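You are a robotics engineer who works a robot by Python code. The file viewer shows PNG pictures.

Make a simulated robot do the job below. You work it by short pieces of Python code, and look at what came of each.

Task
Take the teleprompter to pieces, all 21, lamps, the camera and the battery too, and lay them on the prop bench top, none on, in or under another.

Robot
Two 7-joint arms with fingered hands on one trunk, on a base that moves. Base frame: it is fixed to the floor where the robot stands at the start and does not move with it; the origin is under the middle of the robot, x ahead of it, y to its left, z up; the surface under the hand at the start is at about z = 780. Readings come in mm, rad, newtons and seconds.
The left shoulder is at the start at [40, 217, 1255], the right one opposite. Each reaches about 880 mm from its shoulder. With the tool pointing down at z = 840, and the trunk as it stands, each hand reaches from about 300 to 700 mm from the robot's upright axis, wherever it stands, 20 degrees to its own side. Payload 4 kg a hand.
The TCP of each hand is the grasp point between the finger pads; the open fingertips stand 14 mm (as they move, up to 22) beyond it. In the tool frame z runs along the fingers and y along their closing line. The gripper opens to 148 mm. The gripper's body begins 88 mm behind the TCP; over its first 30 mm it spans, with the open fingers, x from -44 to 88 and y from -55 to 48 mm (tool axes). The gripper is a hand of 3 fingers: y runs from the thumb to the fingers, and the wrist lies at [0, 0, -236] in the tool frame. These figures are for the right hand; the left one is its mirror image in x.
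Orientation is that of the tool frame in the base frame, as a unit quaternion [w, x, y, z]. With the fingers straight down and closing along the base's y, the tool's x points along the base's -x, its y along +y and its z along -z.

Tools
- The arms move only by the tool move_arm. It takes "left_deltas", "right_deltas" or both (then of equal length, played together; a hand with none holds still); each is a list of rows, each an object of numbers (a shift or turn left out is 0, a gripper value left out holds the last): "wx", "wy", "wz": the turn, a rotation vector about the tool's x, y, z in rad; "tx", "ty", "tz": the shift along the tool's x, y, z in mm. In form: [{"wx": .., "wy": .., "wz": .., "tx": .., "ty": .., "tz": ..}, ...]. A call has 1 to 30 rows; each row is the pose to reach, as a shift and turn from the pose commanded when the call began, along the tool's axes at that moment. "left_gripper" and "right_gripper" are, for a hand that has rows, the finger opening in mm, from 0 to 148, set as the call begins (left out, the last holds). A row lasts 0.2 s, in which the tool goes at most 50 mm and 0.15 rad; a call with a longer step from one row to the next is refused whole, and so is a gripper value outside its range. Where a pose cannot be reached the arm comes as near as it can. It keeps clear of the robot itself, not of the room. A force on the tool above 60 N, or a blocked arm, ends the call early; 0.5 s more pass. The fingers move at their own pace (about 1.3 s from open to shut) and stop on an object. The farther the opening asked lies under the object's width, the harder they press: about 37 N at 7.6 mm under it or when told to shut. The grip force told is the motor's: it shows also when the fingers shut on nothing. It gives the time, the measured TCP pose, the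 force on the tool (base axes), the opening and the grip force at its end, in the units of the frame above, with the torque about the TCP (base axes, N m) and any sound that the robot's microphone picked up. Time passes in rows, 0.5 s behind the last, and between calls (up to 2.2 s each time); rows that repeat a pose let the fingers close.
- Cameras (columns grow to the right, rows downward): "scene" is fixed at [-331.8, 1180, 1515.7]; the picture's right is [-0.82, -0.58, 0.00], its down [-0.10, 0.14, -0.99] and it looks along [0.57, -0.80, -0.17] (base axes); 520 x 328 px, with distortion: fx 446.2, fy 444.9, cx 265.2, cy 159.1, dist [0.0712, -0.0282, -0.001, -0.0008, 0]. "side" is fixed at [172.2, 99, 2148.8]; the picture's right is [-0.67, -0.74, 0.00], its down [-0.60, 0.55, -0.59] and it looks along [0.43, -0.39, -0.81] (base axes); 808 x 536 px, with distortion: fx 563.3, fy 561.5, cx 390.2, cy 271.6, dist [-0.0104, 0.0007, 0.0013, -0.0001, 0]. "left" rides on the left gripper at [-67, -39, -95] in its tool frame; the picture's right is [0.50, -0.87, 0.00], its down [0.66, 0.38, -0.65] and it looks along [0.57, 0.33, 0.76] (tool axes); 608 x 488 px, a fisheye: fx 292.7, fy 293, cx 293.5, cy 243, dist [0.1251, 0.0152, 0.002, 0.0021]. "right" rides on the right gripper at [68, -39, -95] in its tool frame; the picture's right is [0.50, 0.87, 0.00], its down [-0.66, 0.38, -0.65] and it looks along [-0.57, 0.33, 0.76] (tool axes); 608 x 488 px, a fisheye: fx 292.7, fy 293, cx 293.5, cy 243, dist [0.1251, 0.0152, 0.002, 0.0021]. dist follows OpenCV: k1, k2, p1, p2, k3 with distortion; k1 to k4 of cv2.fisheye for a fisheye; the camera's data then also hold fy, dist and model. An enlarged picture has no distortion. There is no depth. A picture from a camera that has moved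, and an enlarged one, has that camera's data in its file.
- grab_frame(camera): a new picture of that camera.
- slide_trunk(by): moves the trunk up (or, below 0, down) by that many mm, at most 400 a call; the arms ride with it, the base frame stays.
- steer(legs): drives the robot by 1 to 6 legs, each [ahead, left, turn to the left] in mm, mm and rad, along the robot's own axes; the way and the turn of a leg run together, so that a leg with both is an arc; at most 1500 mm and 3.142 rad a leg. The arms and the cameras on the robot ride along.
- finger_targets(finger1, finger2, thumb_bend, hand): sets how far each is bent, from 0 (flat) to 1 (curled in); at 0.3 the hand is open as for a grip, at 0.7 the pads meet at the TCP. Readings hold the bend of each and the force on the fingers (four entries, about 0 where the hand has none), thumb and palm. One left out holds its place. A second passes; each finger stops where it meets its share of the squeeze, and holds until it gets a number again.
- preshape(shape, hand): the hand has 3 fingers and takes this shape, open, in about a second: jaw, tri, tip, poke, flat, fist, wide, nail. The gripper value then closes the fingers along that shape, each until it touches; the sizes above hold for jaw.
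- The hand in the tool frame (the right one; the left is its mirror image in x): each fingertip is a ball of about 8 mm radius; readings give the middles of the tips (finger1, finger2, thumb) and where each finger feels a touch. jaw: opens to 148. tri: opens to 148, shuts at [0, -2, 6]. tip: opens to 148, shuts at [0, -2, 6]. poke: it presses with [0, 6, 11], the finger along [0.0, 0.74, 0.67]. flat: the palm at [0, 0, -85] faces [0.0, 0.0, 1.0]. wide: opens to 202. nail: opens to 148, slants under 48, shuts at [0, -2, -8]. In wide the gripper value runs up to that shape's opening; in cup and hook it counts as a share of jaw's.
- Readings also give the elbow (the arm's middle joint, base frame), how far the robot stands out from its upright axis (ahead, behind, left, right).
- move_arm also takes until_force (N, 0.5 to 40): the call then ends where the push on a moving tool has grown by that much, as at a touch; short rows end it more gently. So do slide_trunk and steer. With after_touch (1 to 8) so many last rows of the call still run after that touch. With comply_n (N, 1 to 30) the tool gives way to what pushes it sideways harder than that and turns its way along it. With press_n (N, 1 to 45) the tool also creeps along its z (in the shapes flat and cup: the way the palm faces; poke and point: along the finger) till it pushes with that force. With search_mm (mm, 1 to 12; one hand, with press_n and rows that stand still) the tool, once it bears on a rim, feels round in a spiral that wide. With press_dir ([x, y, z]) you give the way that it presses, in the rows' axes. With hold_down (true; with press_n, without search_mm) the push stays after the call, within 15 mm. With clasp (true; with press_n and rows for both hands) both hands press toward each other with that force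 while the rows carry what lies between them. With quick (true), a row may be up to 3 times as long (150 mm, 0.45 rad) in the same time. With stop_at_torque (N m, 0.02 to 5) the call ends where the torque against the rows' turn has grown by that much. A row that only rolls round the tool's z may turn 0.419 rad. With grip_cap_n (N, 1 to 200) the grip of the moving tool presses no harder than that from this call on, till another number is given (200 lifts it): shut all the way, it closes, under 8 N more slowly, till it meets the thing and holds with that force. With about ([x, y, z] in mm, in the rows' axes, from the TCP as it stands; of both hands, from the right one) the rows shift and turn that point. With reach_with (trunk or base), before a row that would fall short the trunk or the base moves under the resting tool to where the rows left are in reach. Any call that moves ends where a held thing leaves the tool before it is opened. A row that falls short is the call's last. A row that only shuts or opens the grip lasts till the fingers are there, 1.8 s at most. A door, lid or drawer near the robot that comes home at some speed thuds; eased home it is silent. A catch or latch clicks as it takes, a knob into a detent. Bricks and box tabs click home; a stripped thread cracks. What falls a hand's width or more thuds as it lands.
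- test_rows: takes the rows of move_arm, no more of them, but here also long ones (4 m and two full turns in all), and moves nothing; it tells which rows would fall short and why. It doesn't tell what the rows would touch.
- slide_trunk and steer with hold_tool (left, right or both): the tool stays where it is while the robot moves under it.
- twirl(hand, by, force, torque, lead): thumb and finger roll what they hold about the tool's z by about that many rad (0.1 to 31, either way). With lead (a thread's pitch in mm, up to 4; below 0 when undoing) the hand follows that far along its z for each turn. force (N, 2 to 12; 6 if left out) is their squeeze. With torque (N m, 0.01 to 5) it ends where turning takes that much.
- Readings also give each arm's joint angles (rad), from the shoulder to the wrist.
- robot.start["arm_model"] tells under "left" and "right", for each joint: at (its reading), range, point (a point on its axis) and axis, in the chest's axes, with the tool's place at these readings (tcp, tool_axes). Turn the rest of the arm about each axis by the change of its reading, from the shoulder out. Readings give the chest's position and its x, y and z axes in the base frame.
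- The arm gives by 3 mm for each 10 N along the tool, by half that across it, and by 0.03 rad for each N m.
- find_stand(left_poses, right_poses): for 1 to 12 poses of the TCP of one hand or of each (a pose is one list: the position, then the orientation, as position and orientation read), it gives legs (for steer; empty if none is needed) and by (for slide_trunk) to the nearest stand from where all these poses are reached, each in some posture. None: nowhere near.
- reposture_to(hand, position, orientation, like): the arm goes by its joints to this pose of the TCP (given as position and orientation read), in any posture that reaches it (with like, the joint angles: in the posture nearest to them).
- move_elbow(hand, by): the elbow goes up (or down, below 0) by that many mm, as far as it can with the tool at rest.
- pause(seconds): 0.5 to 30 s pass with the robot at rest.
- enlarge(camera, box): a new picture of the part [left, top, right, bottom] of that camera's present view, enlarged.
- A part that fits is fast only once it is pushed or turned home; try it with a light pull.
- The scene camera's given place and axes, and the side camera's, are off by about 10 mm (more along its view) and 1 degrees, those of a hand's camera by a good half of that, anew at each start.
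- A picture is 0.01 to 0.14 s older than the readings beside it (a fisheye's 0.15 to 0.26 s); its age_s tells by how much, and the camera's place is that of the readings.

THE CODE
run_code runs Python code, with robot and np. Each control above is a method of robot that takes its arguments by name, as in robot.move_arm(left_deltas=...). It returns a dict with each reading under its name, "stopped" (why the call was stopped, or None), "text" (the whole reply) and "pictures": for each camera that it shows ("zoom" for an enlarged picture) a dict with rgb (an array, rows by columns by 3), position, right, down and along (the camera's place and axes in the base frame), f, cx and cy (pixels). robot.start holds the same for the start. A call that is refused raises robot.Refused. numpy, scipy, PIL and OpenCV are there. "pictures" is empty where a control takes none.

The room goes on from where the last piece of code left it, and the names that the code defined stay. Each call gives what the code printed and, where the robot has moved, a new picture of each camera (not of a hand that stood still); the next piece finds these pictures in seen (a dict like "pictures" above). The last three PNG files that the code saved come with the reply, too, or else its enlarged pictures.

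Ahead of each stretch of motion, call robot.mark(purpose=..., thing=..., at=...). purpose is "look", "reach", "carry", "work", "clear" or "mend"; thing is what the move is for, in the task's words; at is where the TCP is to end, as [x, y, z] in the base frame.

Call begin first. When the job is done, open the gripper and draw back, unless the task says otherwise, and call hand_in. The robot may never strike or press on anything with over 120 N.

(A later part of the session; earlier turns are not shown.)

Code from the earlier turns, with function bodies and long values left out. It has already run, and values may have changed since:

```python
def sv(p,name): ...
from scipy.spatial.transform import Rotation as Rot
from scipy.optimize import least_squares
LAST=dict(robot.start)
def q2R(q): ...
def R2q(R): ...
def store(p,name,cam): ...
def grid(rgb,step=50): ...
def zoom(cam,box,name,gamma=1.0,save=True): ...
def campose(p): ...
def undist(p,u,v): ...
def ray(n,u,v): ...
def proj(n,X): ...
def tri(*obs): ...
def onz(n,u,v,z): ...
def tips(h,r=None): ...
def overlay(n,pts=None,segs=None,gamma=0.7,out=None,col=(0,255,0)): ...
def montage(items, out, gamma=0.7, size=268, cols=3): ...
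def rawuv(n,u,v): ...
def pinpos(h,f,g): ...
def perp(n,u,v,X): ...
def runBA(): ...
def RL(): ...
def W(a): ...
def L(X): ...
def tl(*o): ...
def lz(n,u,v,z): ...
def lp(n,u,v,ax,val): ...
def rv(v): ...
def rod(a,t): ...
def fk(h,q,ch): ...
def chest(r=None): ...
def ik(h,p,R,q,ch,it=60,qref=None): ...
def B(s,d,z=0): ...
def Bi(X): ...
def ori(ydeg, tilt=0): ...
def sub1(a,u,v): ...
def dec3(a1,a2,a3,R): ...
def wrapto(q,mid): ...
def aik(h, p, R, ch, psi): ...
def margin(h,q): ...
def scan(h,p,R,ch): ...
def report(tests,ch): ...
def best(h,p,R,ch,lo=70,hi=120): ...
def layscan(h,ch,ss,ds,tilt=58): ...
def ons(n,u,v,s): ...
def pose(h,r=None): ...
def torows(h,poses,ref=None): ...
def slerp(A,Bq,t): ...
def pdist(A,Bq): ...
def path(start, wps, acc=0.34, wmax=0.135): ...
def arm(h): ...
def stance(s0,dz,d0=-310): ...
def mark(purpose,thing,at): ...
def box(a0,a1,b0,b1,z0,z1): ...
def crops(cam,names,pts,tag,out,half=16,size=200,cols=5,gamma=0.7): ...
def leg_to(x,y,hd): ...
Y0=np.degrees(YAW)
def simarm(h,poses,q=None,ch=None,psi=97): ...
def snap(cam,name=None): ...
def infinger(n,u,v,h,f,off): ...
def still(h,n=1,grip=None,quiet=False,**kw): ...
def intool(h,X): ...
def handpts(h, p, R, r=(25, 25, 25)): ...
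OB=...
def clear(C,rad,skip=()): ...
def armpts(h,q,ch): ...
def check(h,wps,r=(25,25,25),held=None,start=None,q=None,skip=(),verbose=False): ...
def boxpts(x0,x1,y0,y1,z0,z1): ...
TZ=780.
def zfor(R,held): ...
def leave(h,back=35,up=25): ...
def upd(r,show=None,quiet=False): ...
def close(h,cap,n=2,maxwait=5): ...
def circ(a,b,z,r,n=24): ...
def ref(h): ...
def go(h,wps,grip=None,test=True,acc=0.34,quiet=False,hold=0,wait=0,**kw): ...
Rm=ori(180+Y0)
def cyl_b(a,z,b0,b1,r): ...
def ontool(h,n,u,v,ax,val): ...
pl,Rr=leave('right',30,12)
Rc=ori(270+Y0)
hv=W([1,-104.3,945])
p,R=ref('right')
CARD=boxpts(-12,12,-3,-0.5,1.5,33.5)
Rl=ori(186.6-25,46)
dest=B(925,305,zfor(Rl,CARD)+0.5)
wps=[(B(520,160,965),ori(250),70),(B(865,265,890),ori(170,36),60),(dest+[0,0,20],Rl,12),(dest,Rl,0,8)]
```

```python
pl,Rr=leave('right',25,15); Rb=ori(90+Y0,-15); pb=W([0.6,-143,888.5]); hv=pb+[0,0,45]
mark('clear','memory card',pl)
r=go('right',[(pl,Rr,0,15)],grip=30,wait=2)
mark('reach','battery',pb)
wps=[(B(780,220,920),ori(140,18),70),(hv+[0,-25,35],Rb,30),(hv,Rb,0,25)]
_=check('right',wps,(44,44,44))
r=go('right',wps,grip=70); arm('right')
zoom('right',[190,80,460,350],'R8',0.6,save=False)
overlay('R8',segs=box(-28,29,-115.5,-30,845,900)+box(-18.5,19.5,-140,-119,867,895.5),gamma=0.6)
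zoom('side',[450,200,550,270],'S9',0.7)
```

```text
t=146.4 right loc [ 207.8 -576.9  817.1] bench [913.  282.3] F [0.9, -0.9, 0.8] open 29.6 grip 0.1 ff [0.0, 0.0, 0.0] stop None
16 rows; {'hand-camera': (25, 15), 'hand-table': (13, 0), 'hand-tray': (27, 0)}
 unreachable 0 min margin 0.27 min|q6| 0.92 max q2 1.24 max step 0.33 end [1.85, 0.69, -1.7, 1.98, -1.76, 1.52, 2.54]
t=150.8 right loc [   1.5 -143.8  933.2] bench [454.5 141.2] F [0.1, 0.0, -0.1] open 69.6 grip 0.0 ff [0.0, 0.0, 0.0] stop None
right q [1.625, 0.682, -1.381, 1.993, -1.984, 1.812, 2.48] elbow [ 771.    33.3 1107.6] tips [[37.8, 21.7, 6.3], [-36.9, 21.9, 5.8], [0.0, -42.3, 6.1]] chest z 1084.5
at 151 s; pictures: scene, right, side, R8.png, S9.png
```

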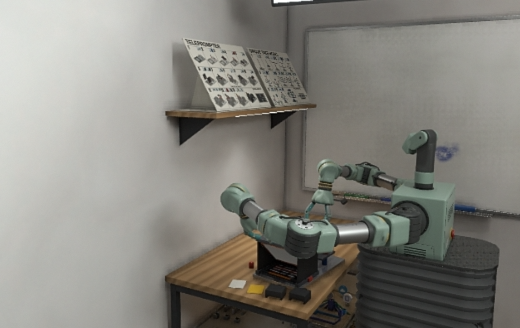

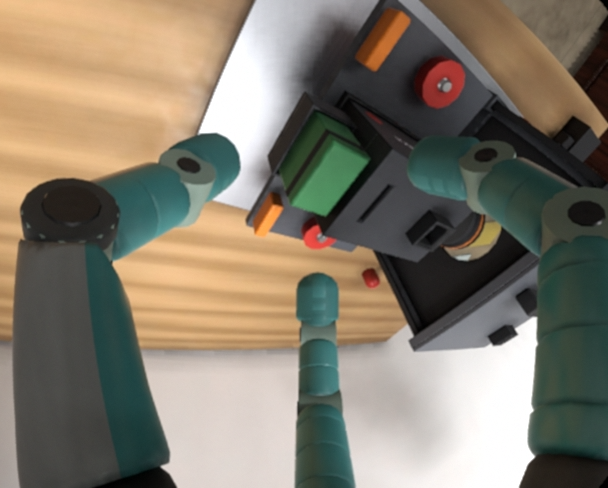

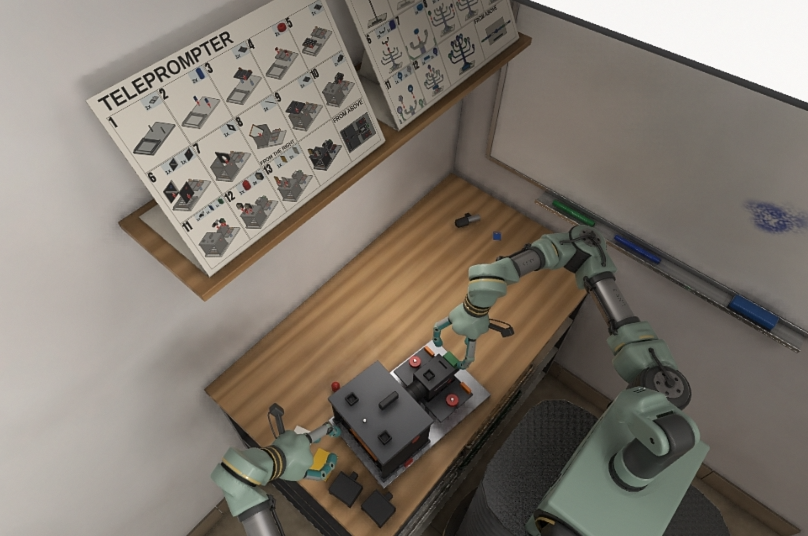

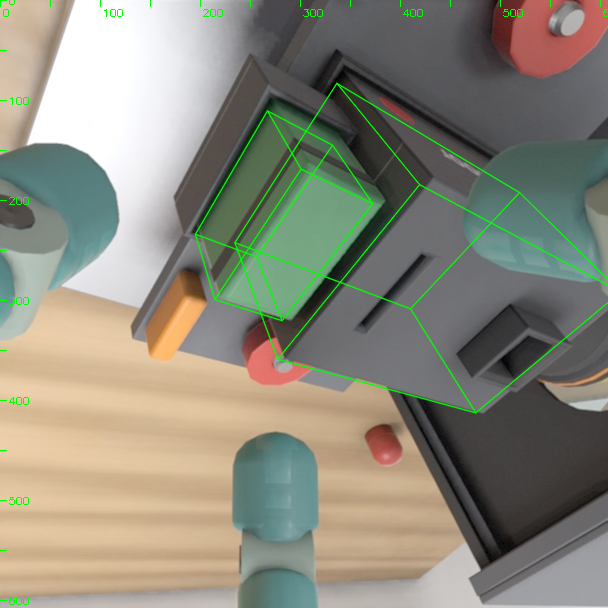

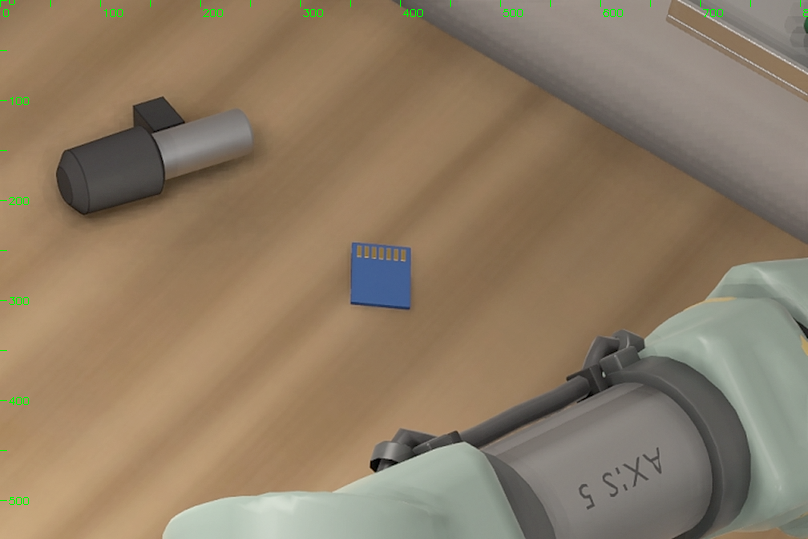

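```python
pb=W([0.2,-142.3,888.5]); mark('reach','battery',pb)
r=go('right',[(pb,Rb,0,12)],until_force=3)
if not r['stopped']: r=close('right',14)
zoom('right',[200,110,440,350],'R8',0.6)
```

```text
t=153.1 right loc [   0.5 -141.9  888.8] bench [452.5 140.4] F [0.4, -0.5, -0.7] open 69.6 grip 0.1 ff [0.0, 0.0, 0.1] stop None
t=156.3 right loc [   0.6 -141.4  888.3] bench [452.1 140.6] F [-0.12, 0.33, 0.14] open 21.7 grip 13.8 ff [10.2, 9.9, 7.8] stop None
  extra {'right_touch': [[19.5, 13.4, 5.5], [-18.1, 12.8, 4.3], [0.2, 1.2, 4.8]]}
  tips [[25.1, 13.5, 5.2], [-24.1, 12.9, 4.9], [0.1, -4.8, 4.2]]
at 156 s; pictures: scene, right, side, R8.png
```

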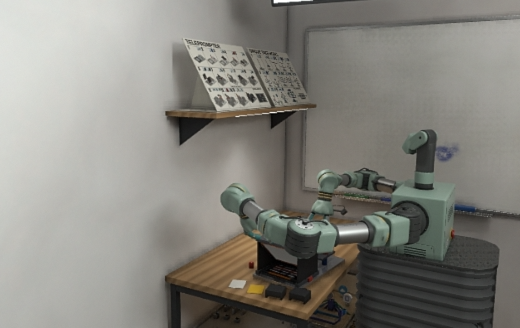

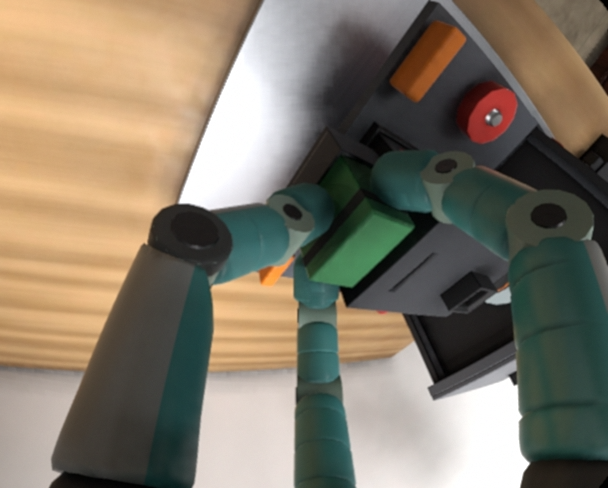

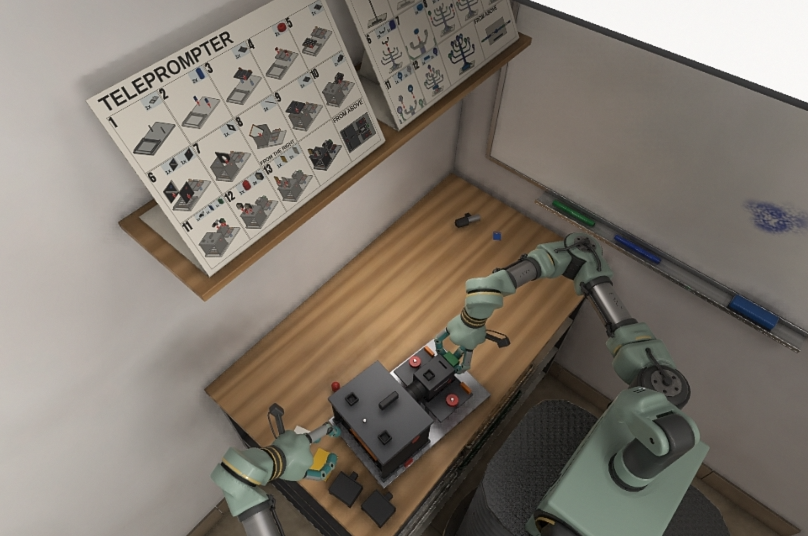

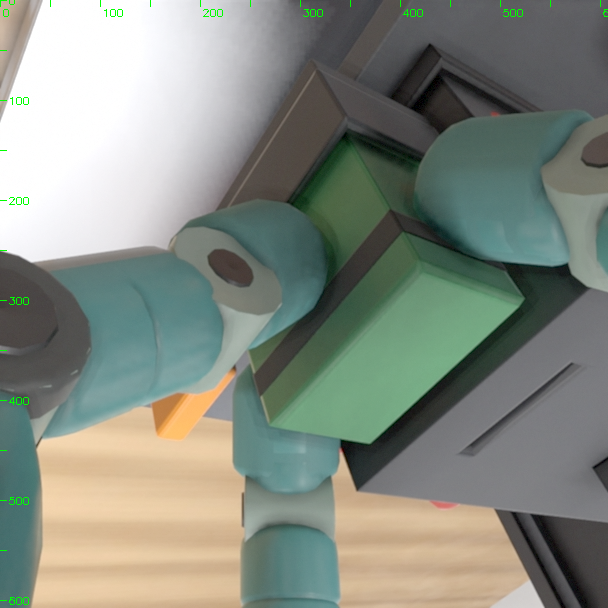

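```python
mark('carry','battery',B(895,195,818))
p,R=ref('right')
r=go('right',[(p+[0,0,30],Rb,0,12)],until_force=10); print(LAST['right_fingertips'])
zoom('right',[200,110,440,350],'R8b',0.6)
zoom('side',[408,325,488,405],'S5b',0.55)
```

```text
t=158.0 right loc [   0.4 -142.1  917.8] bench [452.7 140.3] F [0.5, 0.7, -0.7] open 21.7 grip 13.9 ff [11.8, 11.8, 8.8] stop None
  extra {'right_touch': [[19.9, 12.4, 5.5], [-18.2, 11.5, 4.9], [0.0, 1.2, 5.2]], 'heard': 'pop'}
[[24.5, 12.7, 5.2], [-22.7, 12.2, 4.5], [0.1, -4.8, 4.2]]
at 158 s; pictures: scene, right, side, R8b.png, S5b.png
```

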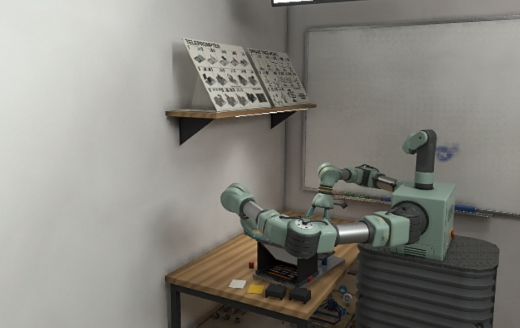

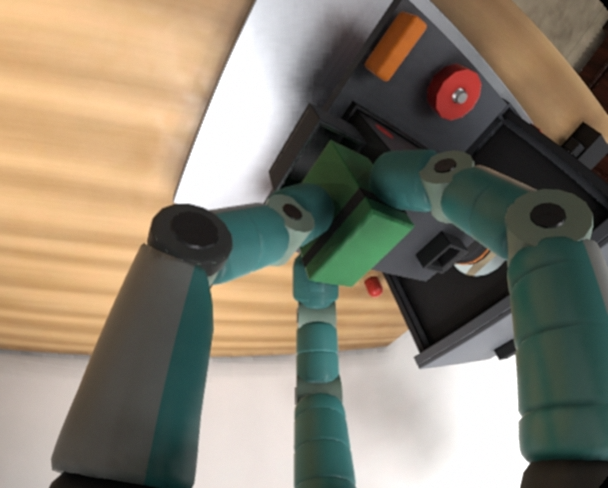

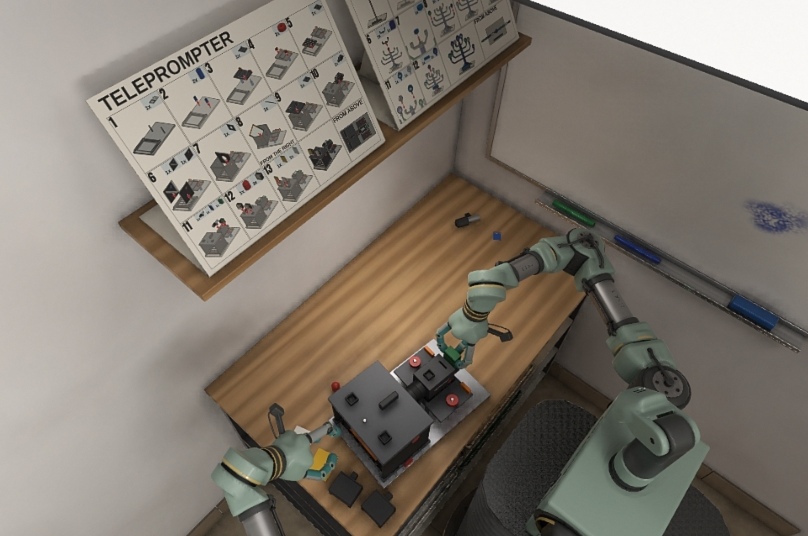

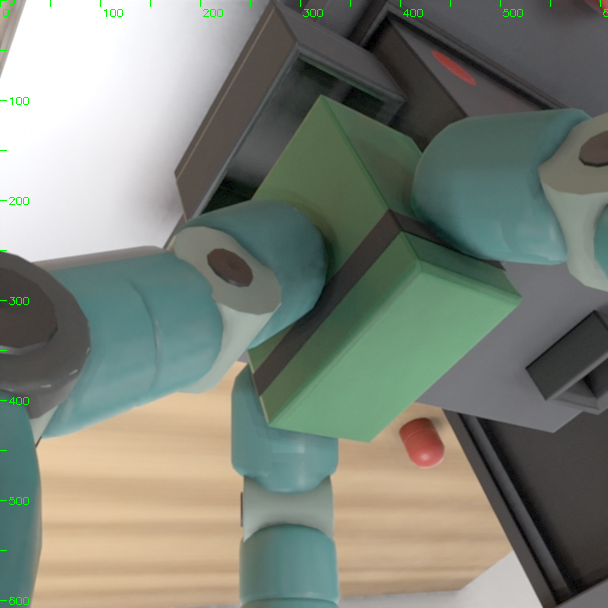

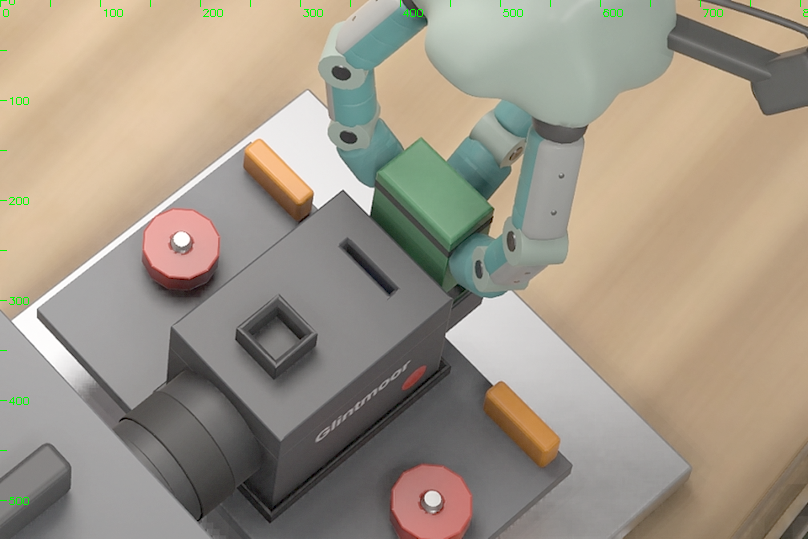

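```python
X=lp('R8b',323,96,0,-19); print(X); hb=pose('right')[0][2]-X[2]; print('bottom below TCP',hb)
OB['batt']=(-22,22,-144,-116,849,867)
BAT=(np.array([[x,y,z] for x in(-19,19) for y in(1,24) for z in(-hb,8)])@RL().T)@Rb
Rl=ori(100,-15); dest=B(895,205,TZ+hb)
wps=[(B(520,145,925),Rb,60),(dest+[0,0,80],Rl,50),(dest+[0,0,12],Rl,0,30)]
_=check('right',wps,(28,28,8),BAT,skip=('camera','batt'))
```

```text
[ -19.  -135.6  878.9]
bottom below TCP 38.91185623730769
14 rows; {'hand-tray': (15, 12), 'held-plate': (23, 0), 'held-table': (12, 13)}
 unreachable 0 min margin 0.51 min|q6| 1.7 max q2 1.14 max step 0.26 end [1.56, 1.02, -1.7, 0.78, -1.83, 1.89, 0.64]
at 158 s; pictures: none, as the robot has not moved
```

```python
dest=B(885,190,TZ+hb); mark('carry','battery',dest)
wps=[(B(520,145,925),Rb,60),(dest+[0,0,80],Rl,50),(dest+[0,0,10],Rl,0,30)]
r=go('right',wps); arm('right')
r=go('right',[(dest-[0,0,8],Rl,0,4)],until_force=2.5)
zoom('right',[200,110,440,350],'R8b',0.6)
```

```text
t=161.9 right loc [ 112.4 -562.3  827.5] bench [884.7 190.1] F [-0.3, 0.0, -1.3] open 20.8 grip 14.0 ff [12.2, 12.3, 7.8] stop None
  extra {'right_touch': [[19.9, 12.5, 4.8], [-18.0, 12.9, 4.8], [0.2, 0.4, 5.1]]}
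right q [1.522, 1.124, -1.59, 1.0, -1.894, 1.878, 0.778] elbow [ 880.9  -83.6 1075.9] tips [[24.5, 12.7, 5.2], [-22.7, 13.3, 5.1], [0.1, -3.7, 3.7]] chest z 1084.6
t=163.7 right loc [ 111.9 -561.8  814.8] bench [884.2 189.6] F [-0.2, -0.8, 0.4] open 20.9 grip 14.0 ff [13.7, 13.9, 7.1] stop stopped in row 5 (right hand): the force on the tool changed by as much as was asked; the commanded pose now l
  extra {'right_touch': [[20.1, 14.2, 4.8], [-17.8, 12.7, 5.3], [-0.2, 1.3, 4.9]]}
at 164 s; pictures: scene, right, side, R8b.png
```

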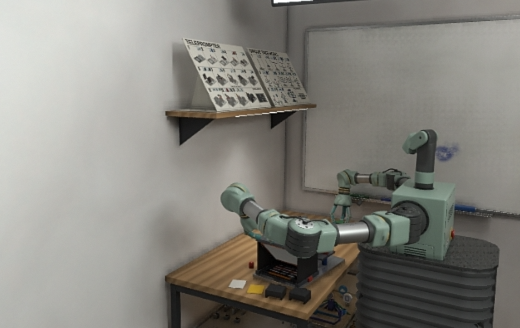

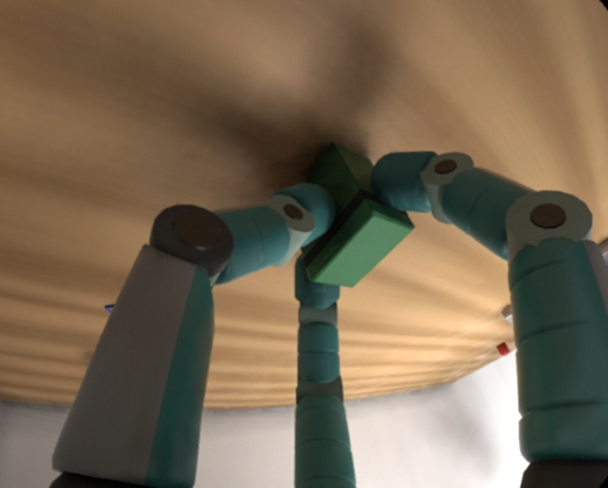

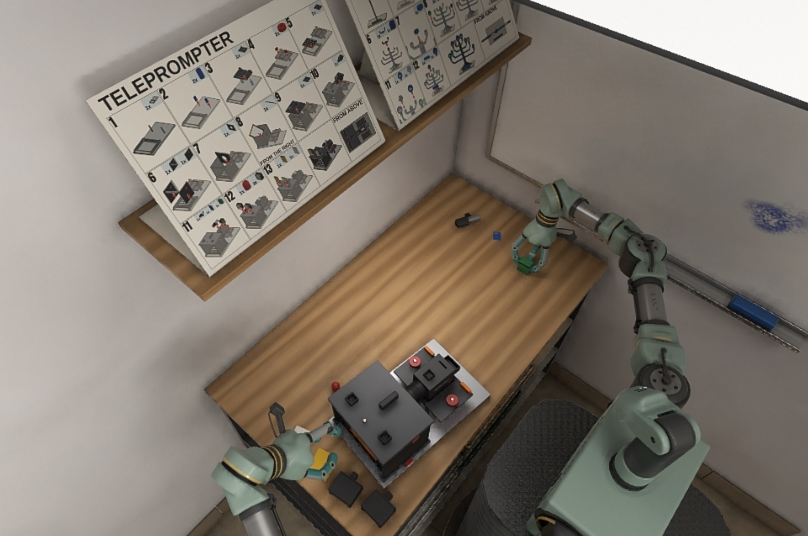

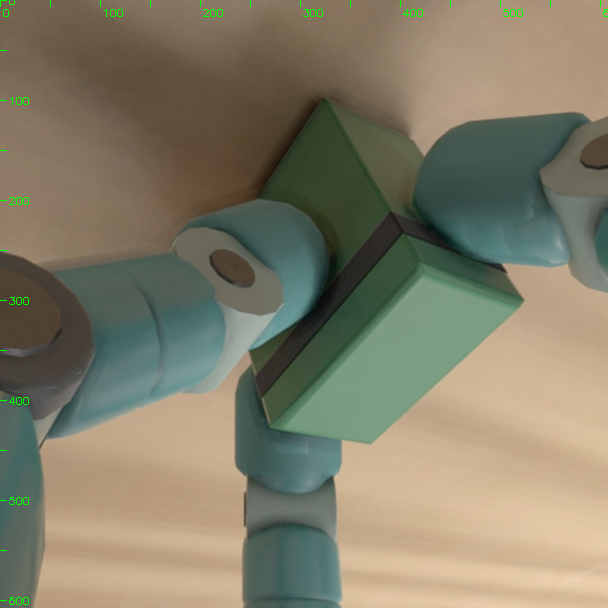

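```python
p,R=ref('right'); mark('clear','battery',p+[0,0,60])
pc=W([-13.5,-70,887]); hv=pc+[0,0,50]
wps=[(p+[0,0,60],R,30,30),(B(560,150,965),ori(165),60),(hv,Rm,0,30)]
_=check('right',wps,(62,62,62))
mark('reach','camera',pc)
r=go('right',wps,grip=108,wait=2); arm('right')
zoom('side',[490,230,570,290],'S9',0.7)
zoom('right',[150,20,500,370],'R8',0.6,save=False)
overlay('R8',segs=box(-28,29,-115.5,-30.5,845,900),gamma=0.6)
```

```text
18 rows; {'hand-hood': (29, 17), 'hand-camera': (25, 17), 'hand-table': (13, 0), 'hand-tray': (26, 0)}
 unreachable 0 min margin 0.63 min|q6| 1.83 max q2 1.12 max step 0.18 end [1.81, 0.33, -1.6, 1.79, -1.96, 1.9, 1.0]
t=170.3 right loc [-13.  -70.  934.4] bench [379.4 137.5] F [-0.1, 0.2, -0.5] open 112.0 grip 0.0 ff [0.1, 0.1, 0.0] stop None
right q [1.742, 0.33, -1.511, 1.808, -2.056, 2.016, 0.963] elbow [ 653.9   81.2 1149.9] tips [[53.9, 30.4, 5.8], [-54.7, 31.4, 6.2], [0.3, -61.7, 6.7]] chest z 1085.1
at 170 s; pictures: scene, right, side, S9.png, R8.png
```

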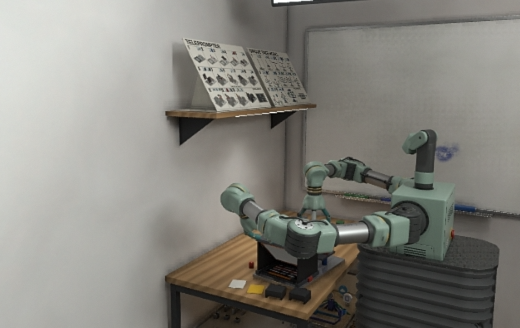

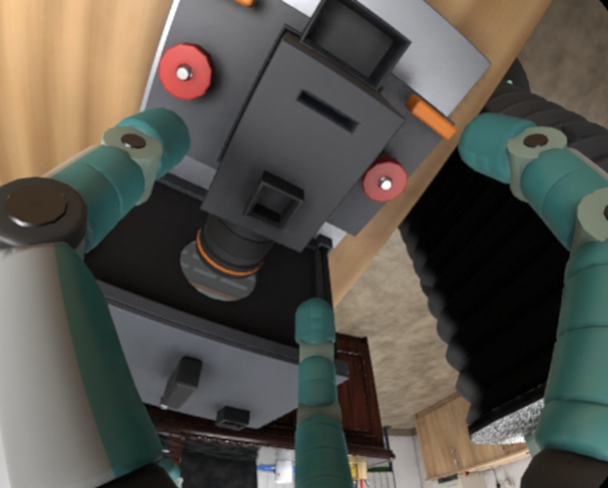

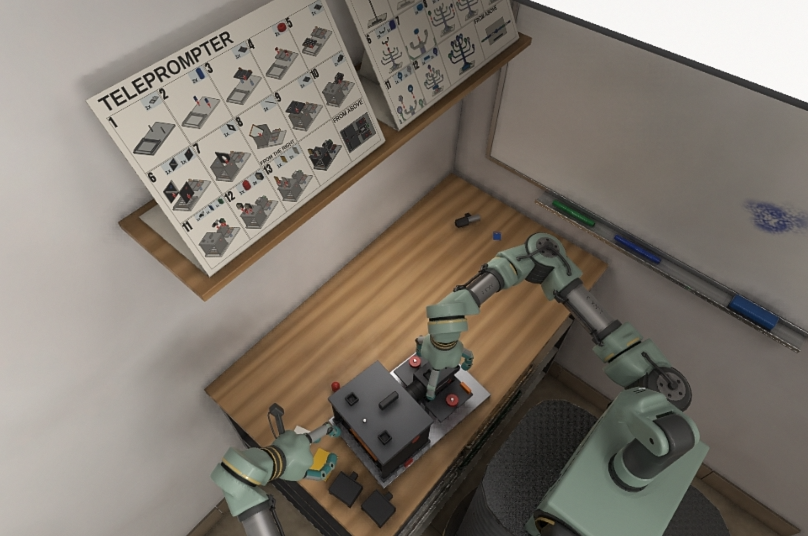

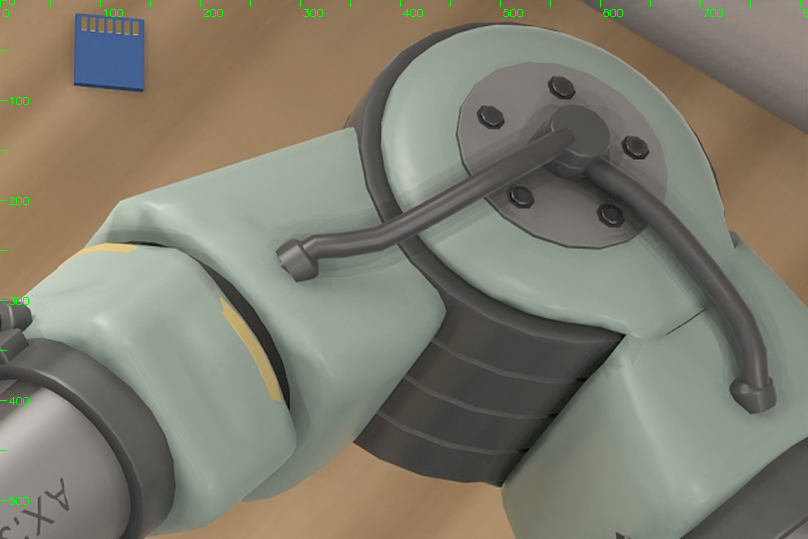

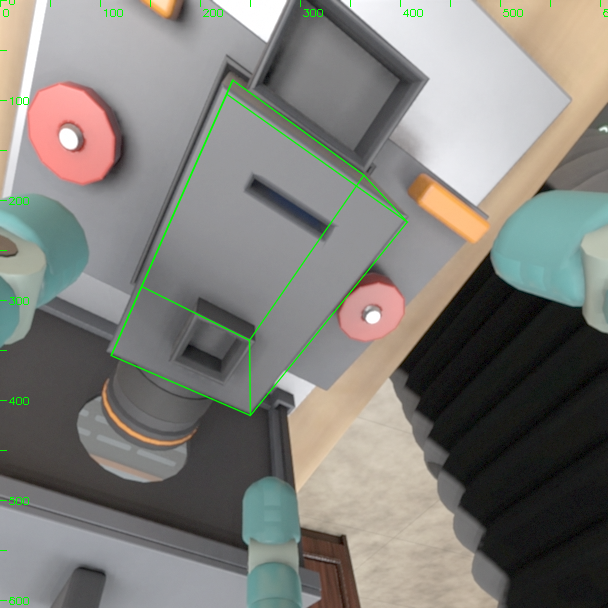

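```python
r=go('right',[(pc,Rm,0,15)],until_force=3)
if not r['stopped']:
    r=close('right',24)
    mark('carry','camera',B(612,52,828))
    p,R=ref('right'); zg=pose('right')[0][2]
    r=go('right',[(p+[0,0,28],Rm,0,12)],until_force=16); print(LAST['right_fingertips'],LAST['right_torque'])
zoom('right',[150,20,500,370],'R8',0.6)
zoom('side',[398,325,488,415],'S5b',0.55)
```

```text
t=172.9 right loc [-15.5 -72.1 886. ] bench [381.1 134.7] F [0.4, -0.4, 0.2] open 112.0 grip 0.0 ff [0.0, 0.1, 0.1] stop None
t=175.2 right loc [-15.9 -72.2 886.2] bench [381.2 134.3] F [-0.11, 0.1, 0.02] open 76.5 grip 0.1 ff [1.5, 0.0, 0.2] stop None
  extra {'right_touch': [[33.2, 12.6, 6.0], None, None]}
t=175.7 right loc [-16.  -72.4 886.3] bench [381.3 134.2] F [-1.82, -1.2, 0.44] open 75.3 grip 0.0 ff [2.7, 0.0, 0.4] stop None
  extra {'right_touch': [[31.5, 12.8, 7.4], None, [-0.2, -44.7, 5.6]]}
t=176.2 right loc [-14.7 -71.  886.4] bench [380.2 135.7] F [-2.81, -1.58, 0.57] open 74.4 grip 0.1 ff [2.9, 0.1, 0.5] stop None
  extra {'right_touch': [[29.8, 12.6, 6.4], None, [-0.5, -45.7, 6.3]]}
t=176.7 right loc [-14.8 -71.  886.5] bench [380.2 135.6] F [-2.88, -1.47, 0.78] open 73.6 grip 17.2 ff [3.1, 0.0, 0.4] stop None
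  extra {'right_touch': [[29.6, 13.0, 7.1], None, [0.2, -44.4, 5.8]]}
  tips [[28.4, 18.7, 7.0], [-36.8, 22.3, 5.7], [-0.4, -52.4, 5.8]]
t=178.0 right loc [-16.9 -72.  890.5] bench [380.9 133.4] F [-2.6, -0.7, 5.4] open 64.0 grip 24.4 ff [18.7, 13.7, 29.6] stop stopped in row 2 (right hand): the force on the tool changed by as much as was asked; the commanded pose now l
  extra {'right_touch': [[14.1, 11.2, 3.1], [-20.6, 10.1, 3.2], [-0.5, -47.3, 6.2]], 'heard': 'pop'}
[[14.0, 16.2, 2.9], [-21.0, 14.8, 2.0], [-0.4, -52.4, 5.8]] [0.05, -0.26, -0.02]
at 178 s; pictures: scene, right, side, R8.png, S5b.png
```

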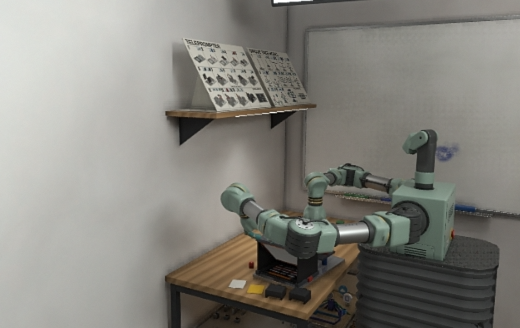

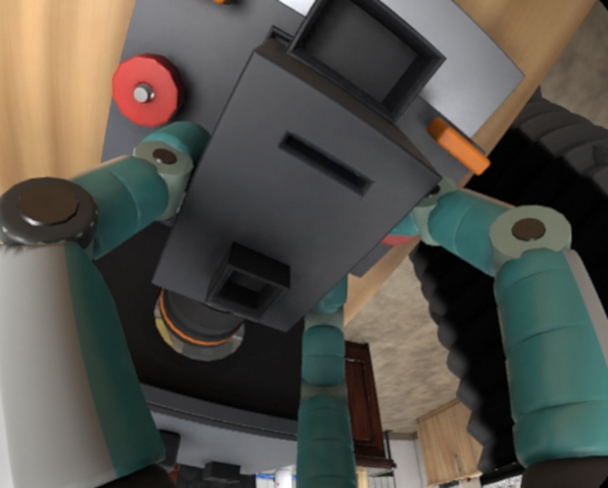

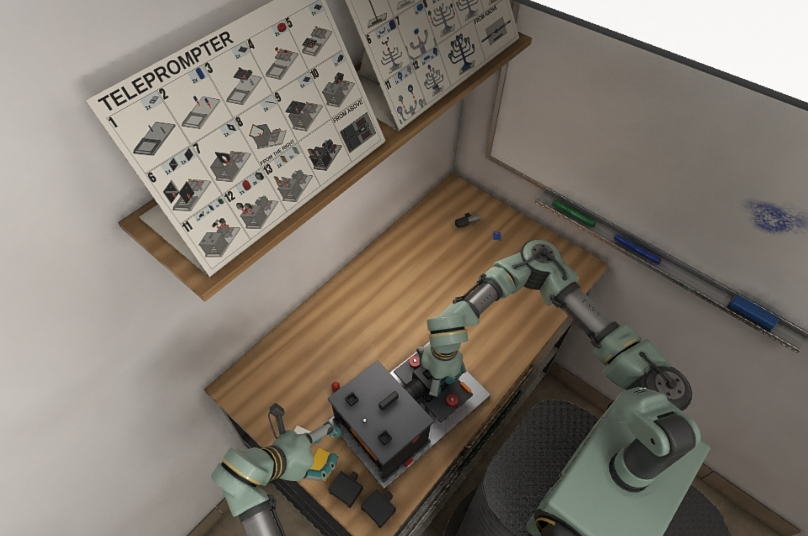

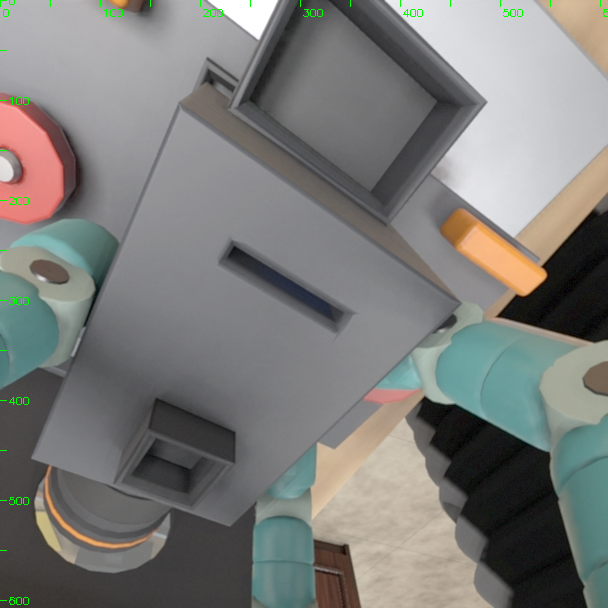

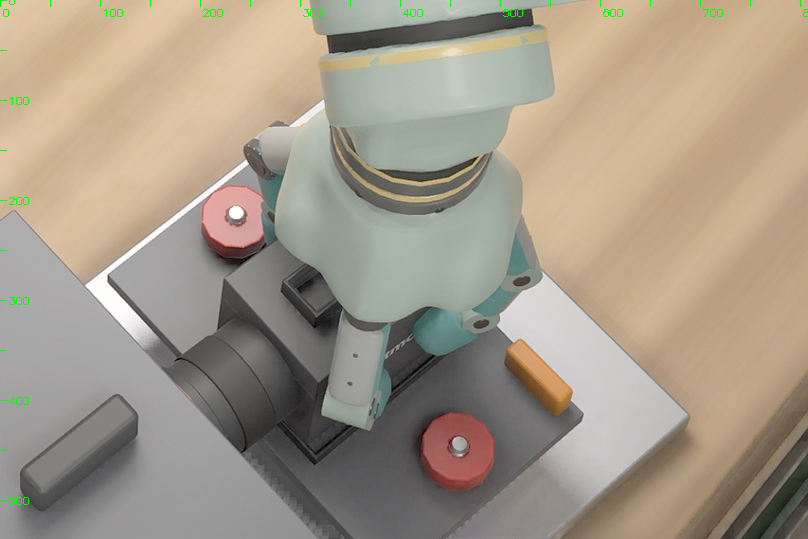

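```python
p,R=ref('right')
r=go('right',[(p+[0,0,28],Rm,0,12)],until_force=16); print(LAST['right_fingertips'],LAST['right_torque'])
zoom('right',[150,20,500,370],'R8',0.6)
zoom('side',[398,325,488,415],'S5b',0.55)
```

```text
t=179.6 right loc [-16.6 -71.4 916.4] bench [380.3 133.8] F [-0.2, 1.2, -4.6] open 64.1 grip 24.4 ff [18.8, 13.5, 32.3] stop None
  extra {'right_touch': [[15.0, 9.1, 3.8], [-21.7, 8.2, 3.3], [-0.3, -48.7, 4.7]]}
[[15.3, 14.3, 3.0], [-22.4, 13.2, 3.8], [0.5, -54.2, 5.8]] [-0.03, 0.06, 0.03]
at 180 s; pictures: scene, right, side, R8.png, S5b.png
```

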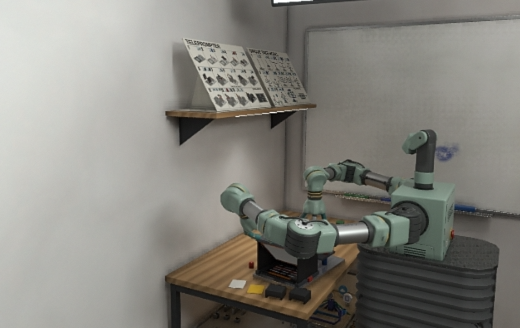

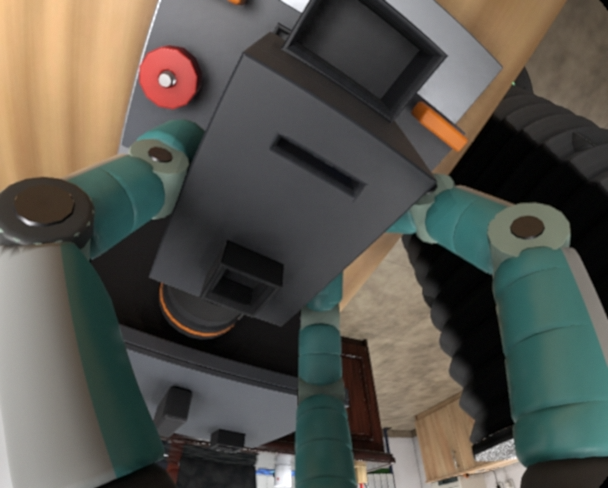

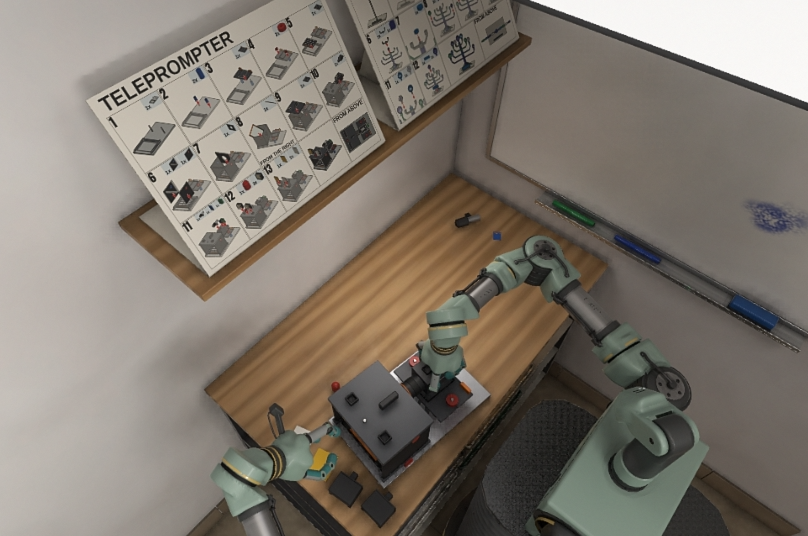

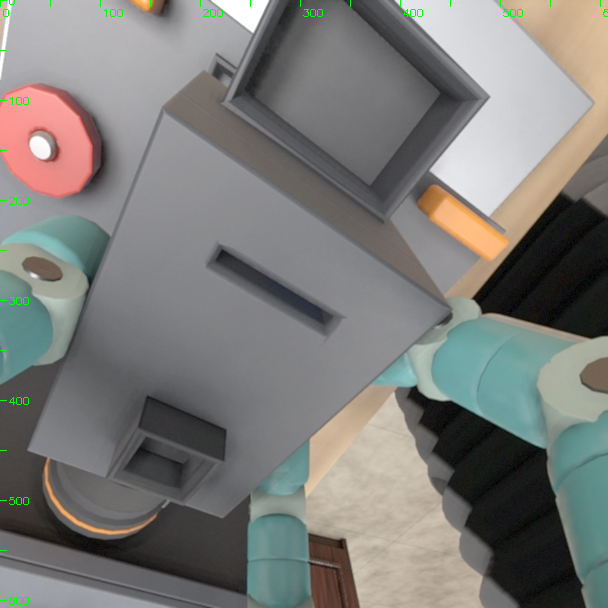

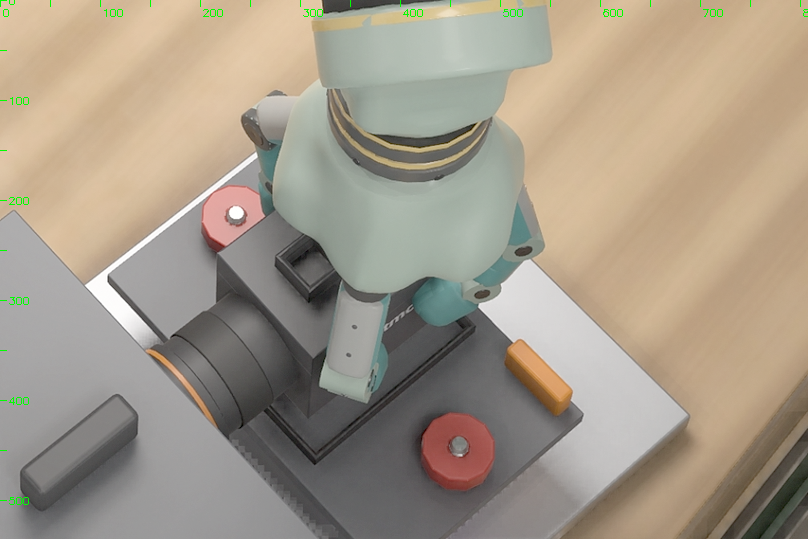

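```python
def pnp(obs,R0,t0):
    # obs: (picture,u,v,model point); returns pose of the model
    def f(x): 
        R=rv(x[:3])@R0; return np.concatenate([perp(n,u,v,R@np.array(m,float)+t0+x[3:]) for n,u,v,m in obs])
    s=least_squares(f,np.zeros(6),x_scale=[.01]*3+[1]*3); return rv(s.x[:3])@R0,t0+s.x[3:],np.abs(s.fun).max()
Ro,to,e=pnp([('R8',164,107,[28.5,-42.5,0]),('R8',453,312,[-28.5,-42.5,0]),('R8',224,517,[-28.5,42.5,0]),('R8',28,450,[28.5,42.5,0]),('S5b',216,258,[28.5,42.5,0]),('S5b',314,358,[-28.5,42.5,0]),('S5b',310,414,[-28.5,42.5,-61.5])],RL(),W([0,-73,926]))
print(L(to),np.degrees(Rot.from_matrix(RL().T@Ro).as_rotvec()),e)
def placing(h,Ro,to,Rw,tw):
    p,R=pose(h); D=Rw@Ro.T; return tw+D@(p-to),D@R
dest,Rl=placing('right',Ro,to,rv([0,0,np.radians(3)]),B(618,62,TZ+61.5)); print(Bi(dest))
p,R=pose('right'); CAM=((np.vstack([boxpts(-28.5,28.5,-71,42.5,-61.5,0),boxpts(-24,24,42,90,-55,-5)])@Ro.T+to)-p)@R
wps=[(W([-20,-150,925]),Rm,50),(B(615,55,915),Rl,45),(dest+[0,0,12],Rl,0,25)]
_=check('right',wps,(25,25,54),CAM,skip=('camera','batt'))
```

```text
[  5.7 -69.4 931.9] [-3.4  0.3 -0.7] 1.6101493318443096
[617.9  39.8 825.8]
11 rows; {'held-hood': (11, 0), 'held-plate': (12, 0), 'held-table': (12, 10)}
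 unreachable 0 min margin 0.17 min|q6| 1.66 max q2 1.13 max step 0.13 end [1.73, 1.13, -1.82, 2.34, -2.08, 1.66, 0.75]
at 180 s; pictures: none, as the robot has not moved
```

```python
mark('carry','camera',dest)
r=go('right',wps); arm('right')
r=go('right',[(dest-[0,0,6],Rl,0,4)],until_force=5.5)
zoom('side',[420,260,580,400],'S9',0.7)
```

```text
t=182.4 right loc [ -76.4 -320.3  835.2] bench [617.9  38.4] F [0.2, -0.5, -3.9] open 64.1 grip 24.2 ff [18.5, 13.7, 32.3] stop None
  extra {'right_touch': [[15.0, 8.9, 3.9], [-21.0, 8.0, 4.4], [0.0, -49.8, 5.8]]}
right q [1.559, 1.131, -1.604, 2.356, -2.149, 1.801, 0.712] elbow [ 879.8  -85.8 1080.1] tips [[15.0, 13.6, 3.4], [-21.5, 13.2, 4.0], [0.5, -54.2, 5.8]] chest z 1084.7
t=184.0 right loc [ -73.9 -320.9  825.7] bench [618.8  40.8] F [-0.6, 0.3, -2.4] open 63.5 grip 23.8 ff [19.2, 13.0, 32.1] stop stopped in row 5 (right hand): the force on the tool changed by as much as was asked; the commanded pose now l
  extra {'right_touch': [[14.0, 9.5, 4.1], [-22.0, 6.7, 4.8], [0.1, -49.6, 4.6]]}
at 184 s; pictures: scene, right, side, S9.png
```

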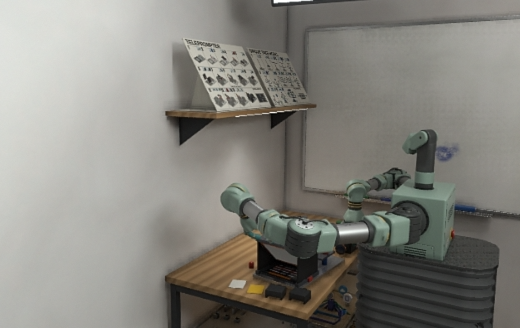

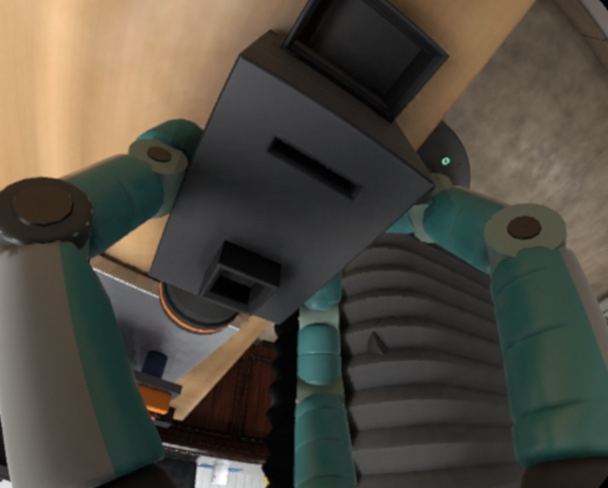

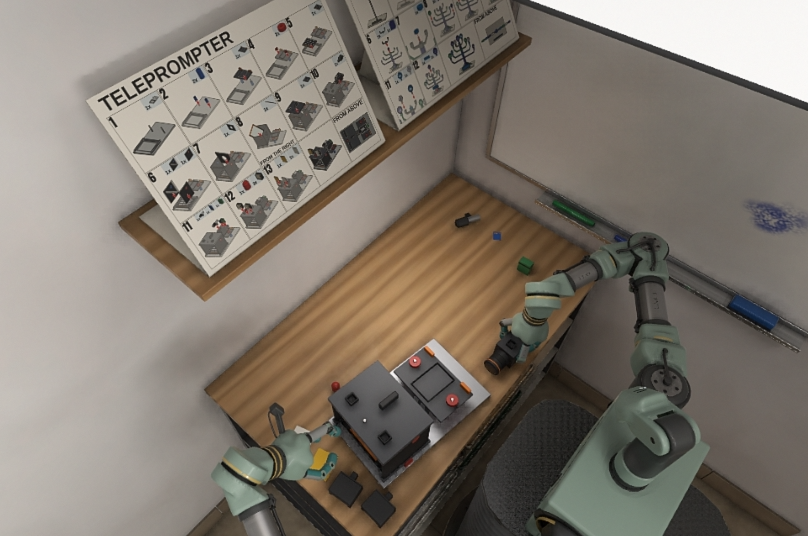

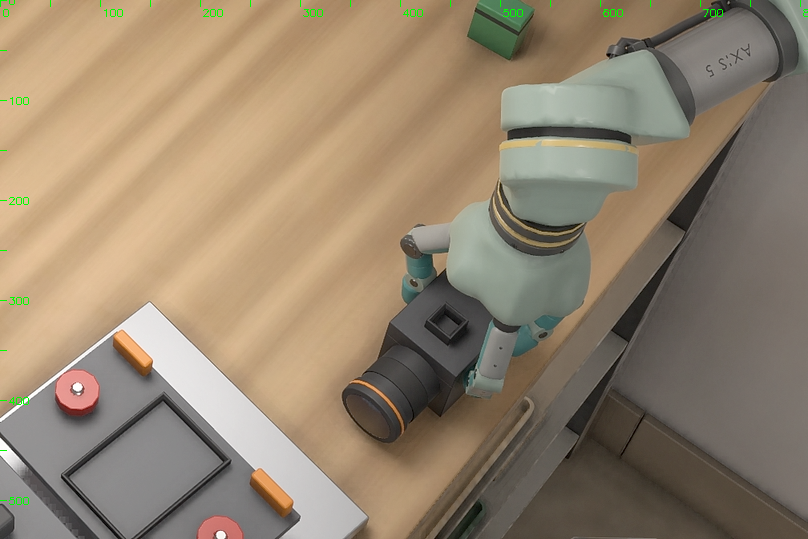

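```python
def addob(name,s0,s1,d0,d1,z1):
    c=L(np.array([B(s,d) for s in(s0,s1) for d in(d0,d1)])); OB[name]=(c[:,0].min(),c[:,0].max(),c[:,1].min(),c[:,1].max(),780,z1)
OB.pop('camera'); OB.pop('batt'); addob('battery',855,890,168,212,825); addob('camera',530,690,35,90,853)
p,R=ref('right'); mark('clear','camera',p+[0,0,60])
Rk=ori(240+Y0); pk=W([-67.8,-72.6,852.5]); hv=pk+[0,0,35]
r=go('right',[(p+[0,0,60],R,0,30)],grip=112,wait=2)
mark('reach','near knob',pk)
wps=[(hv+[0,-40,35],ori(230),35),(hv,Rk,0,25)]
_=check('right',wps,(40,40,40))
r=go('right',wps,grip=44); arm('right')
zoom('right',[190,100,440,350],'R8',0.6,save=False)
overlay('R8',segs=circ(-67.8,-72.6,851.3,15)+circ(-67.8,-72.6,838.3,15),gamma=0.6)
```

```text
t=187.4 right loc [ -74.9 -320.2  885. ] bench [618.   39.9] F [-0.2, -0.2, 0.9] open 112.0 grip 0.1 ff [0.0, 0.1, 0.1] stop None
11 rows; {'hand-plate': (15, 10), 'hand-camera': (16, 0)}
 unreachable 0 min margin 0.18 min|q6| 1.93 max q2 1.11 max step 0.11 end [1.6, 0.33, -1.47, 2.02, -2.18, 2.03, 0.11]
t=190.8 right loc [-66.9 -72.7 888.1] bench [374.3  83.8] F [-0.1, -1.1, 0.6] open 42.3 grip 0.1 ff [0.0, 0.0, 0.0] stop None
right q [1.709, 0.326, -1.6, 2.026, -2.037, 1.852, 0.208] elbow [ 653.1   83.4 1136. ] tips [[27.1, 15.2, 6.3], [-25.7, 15.2, 6.2], [0.5, -29.7, 5.8]] chest z 1084.8
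at 191 s; pictures: scene, right, side, R8.png
```

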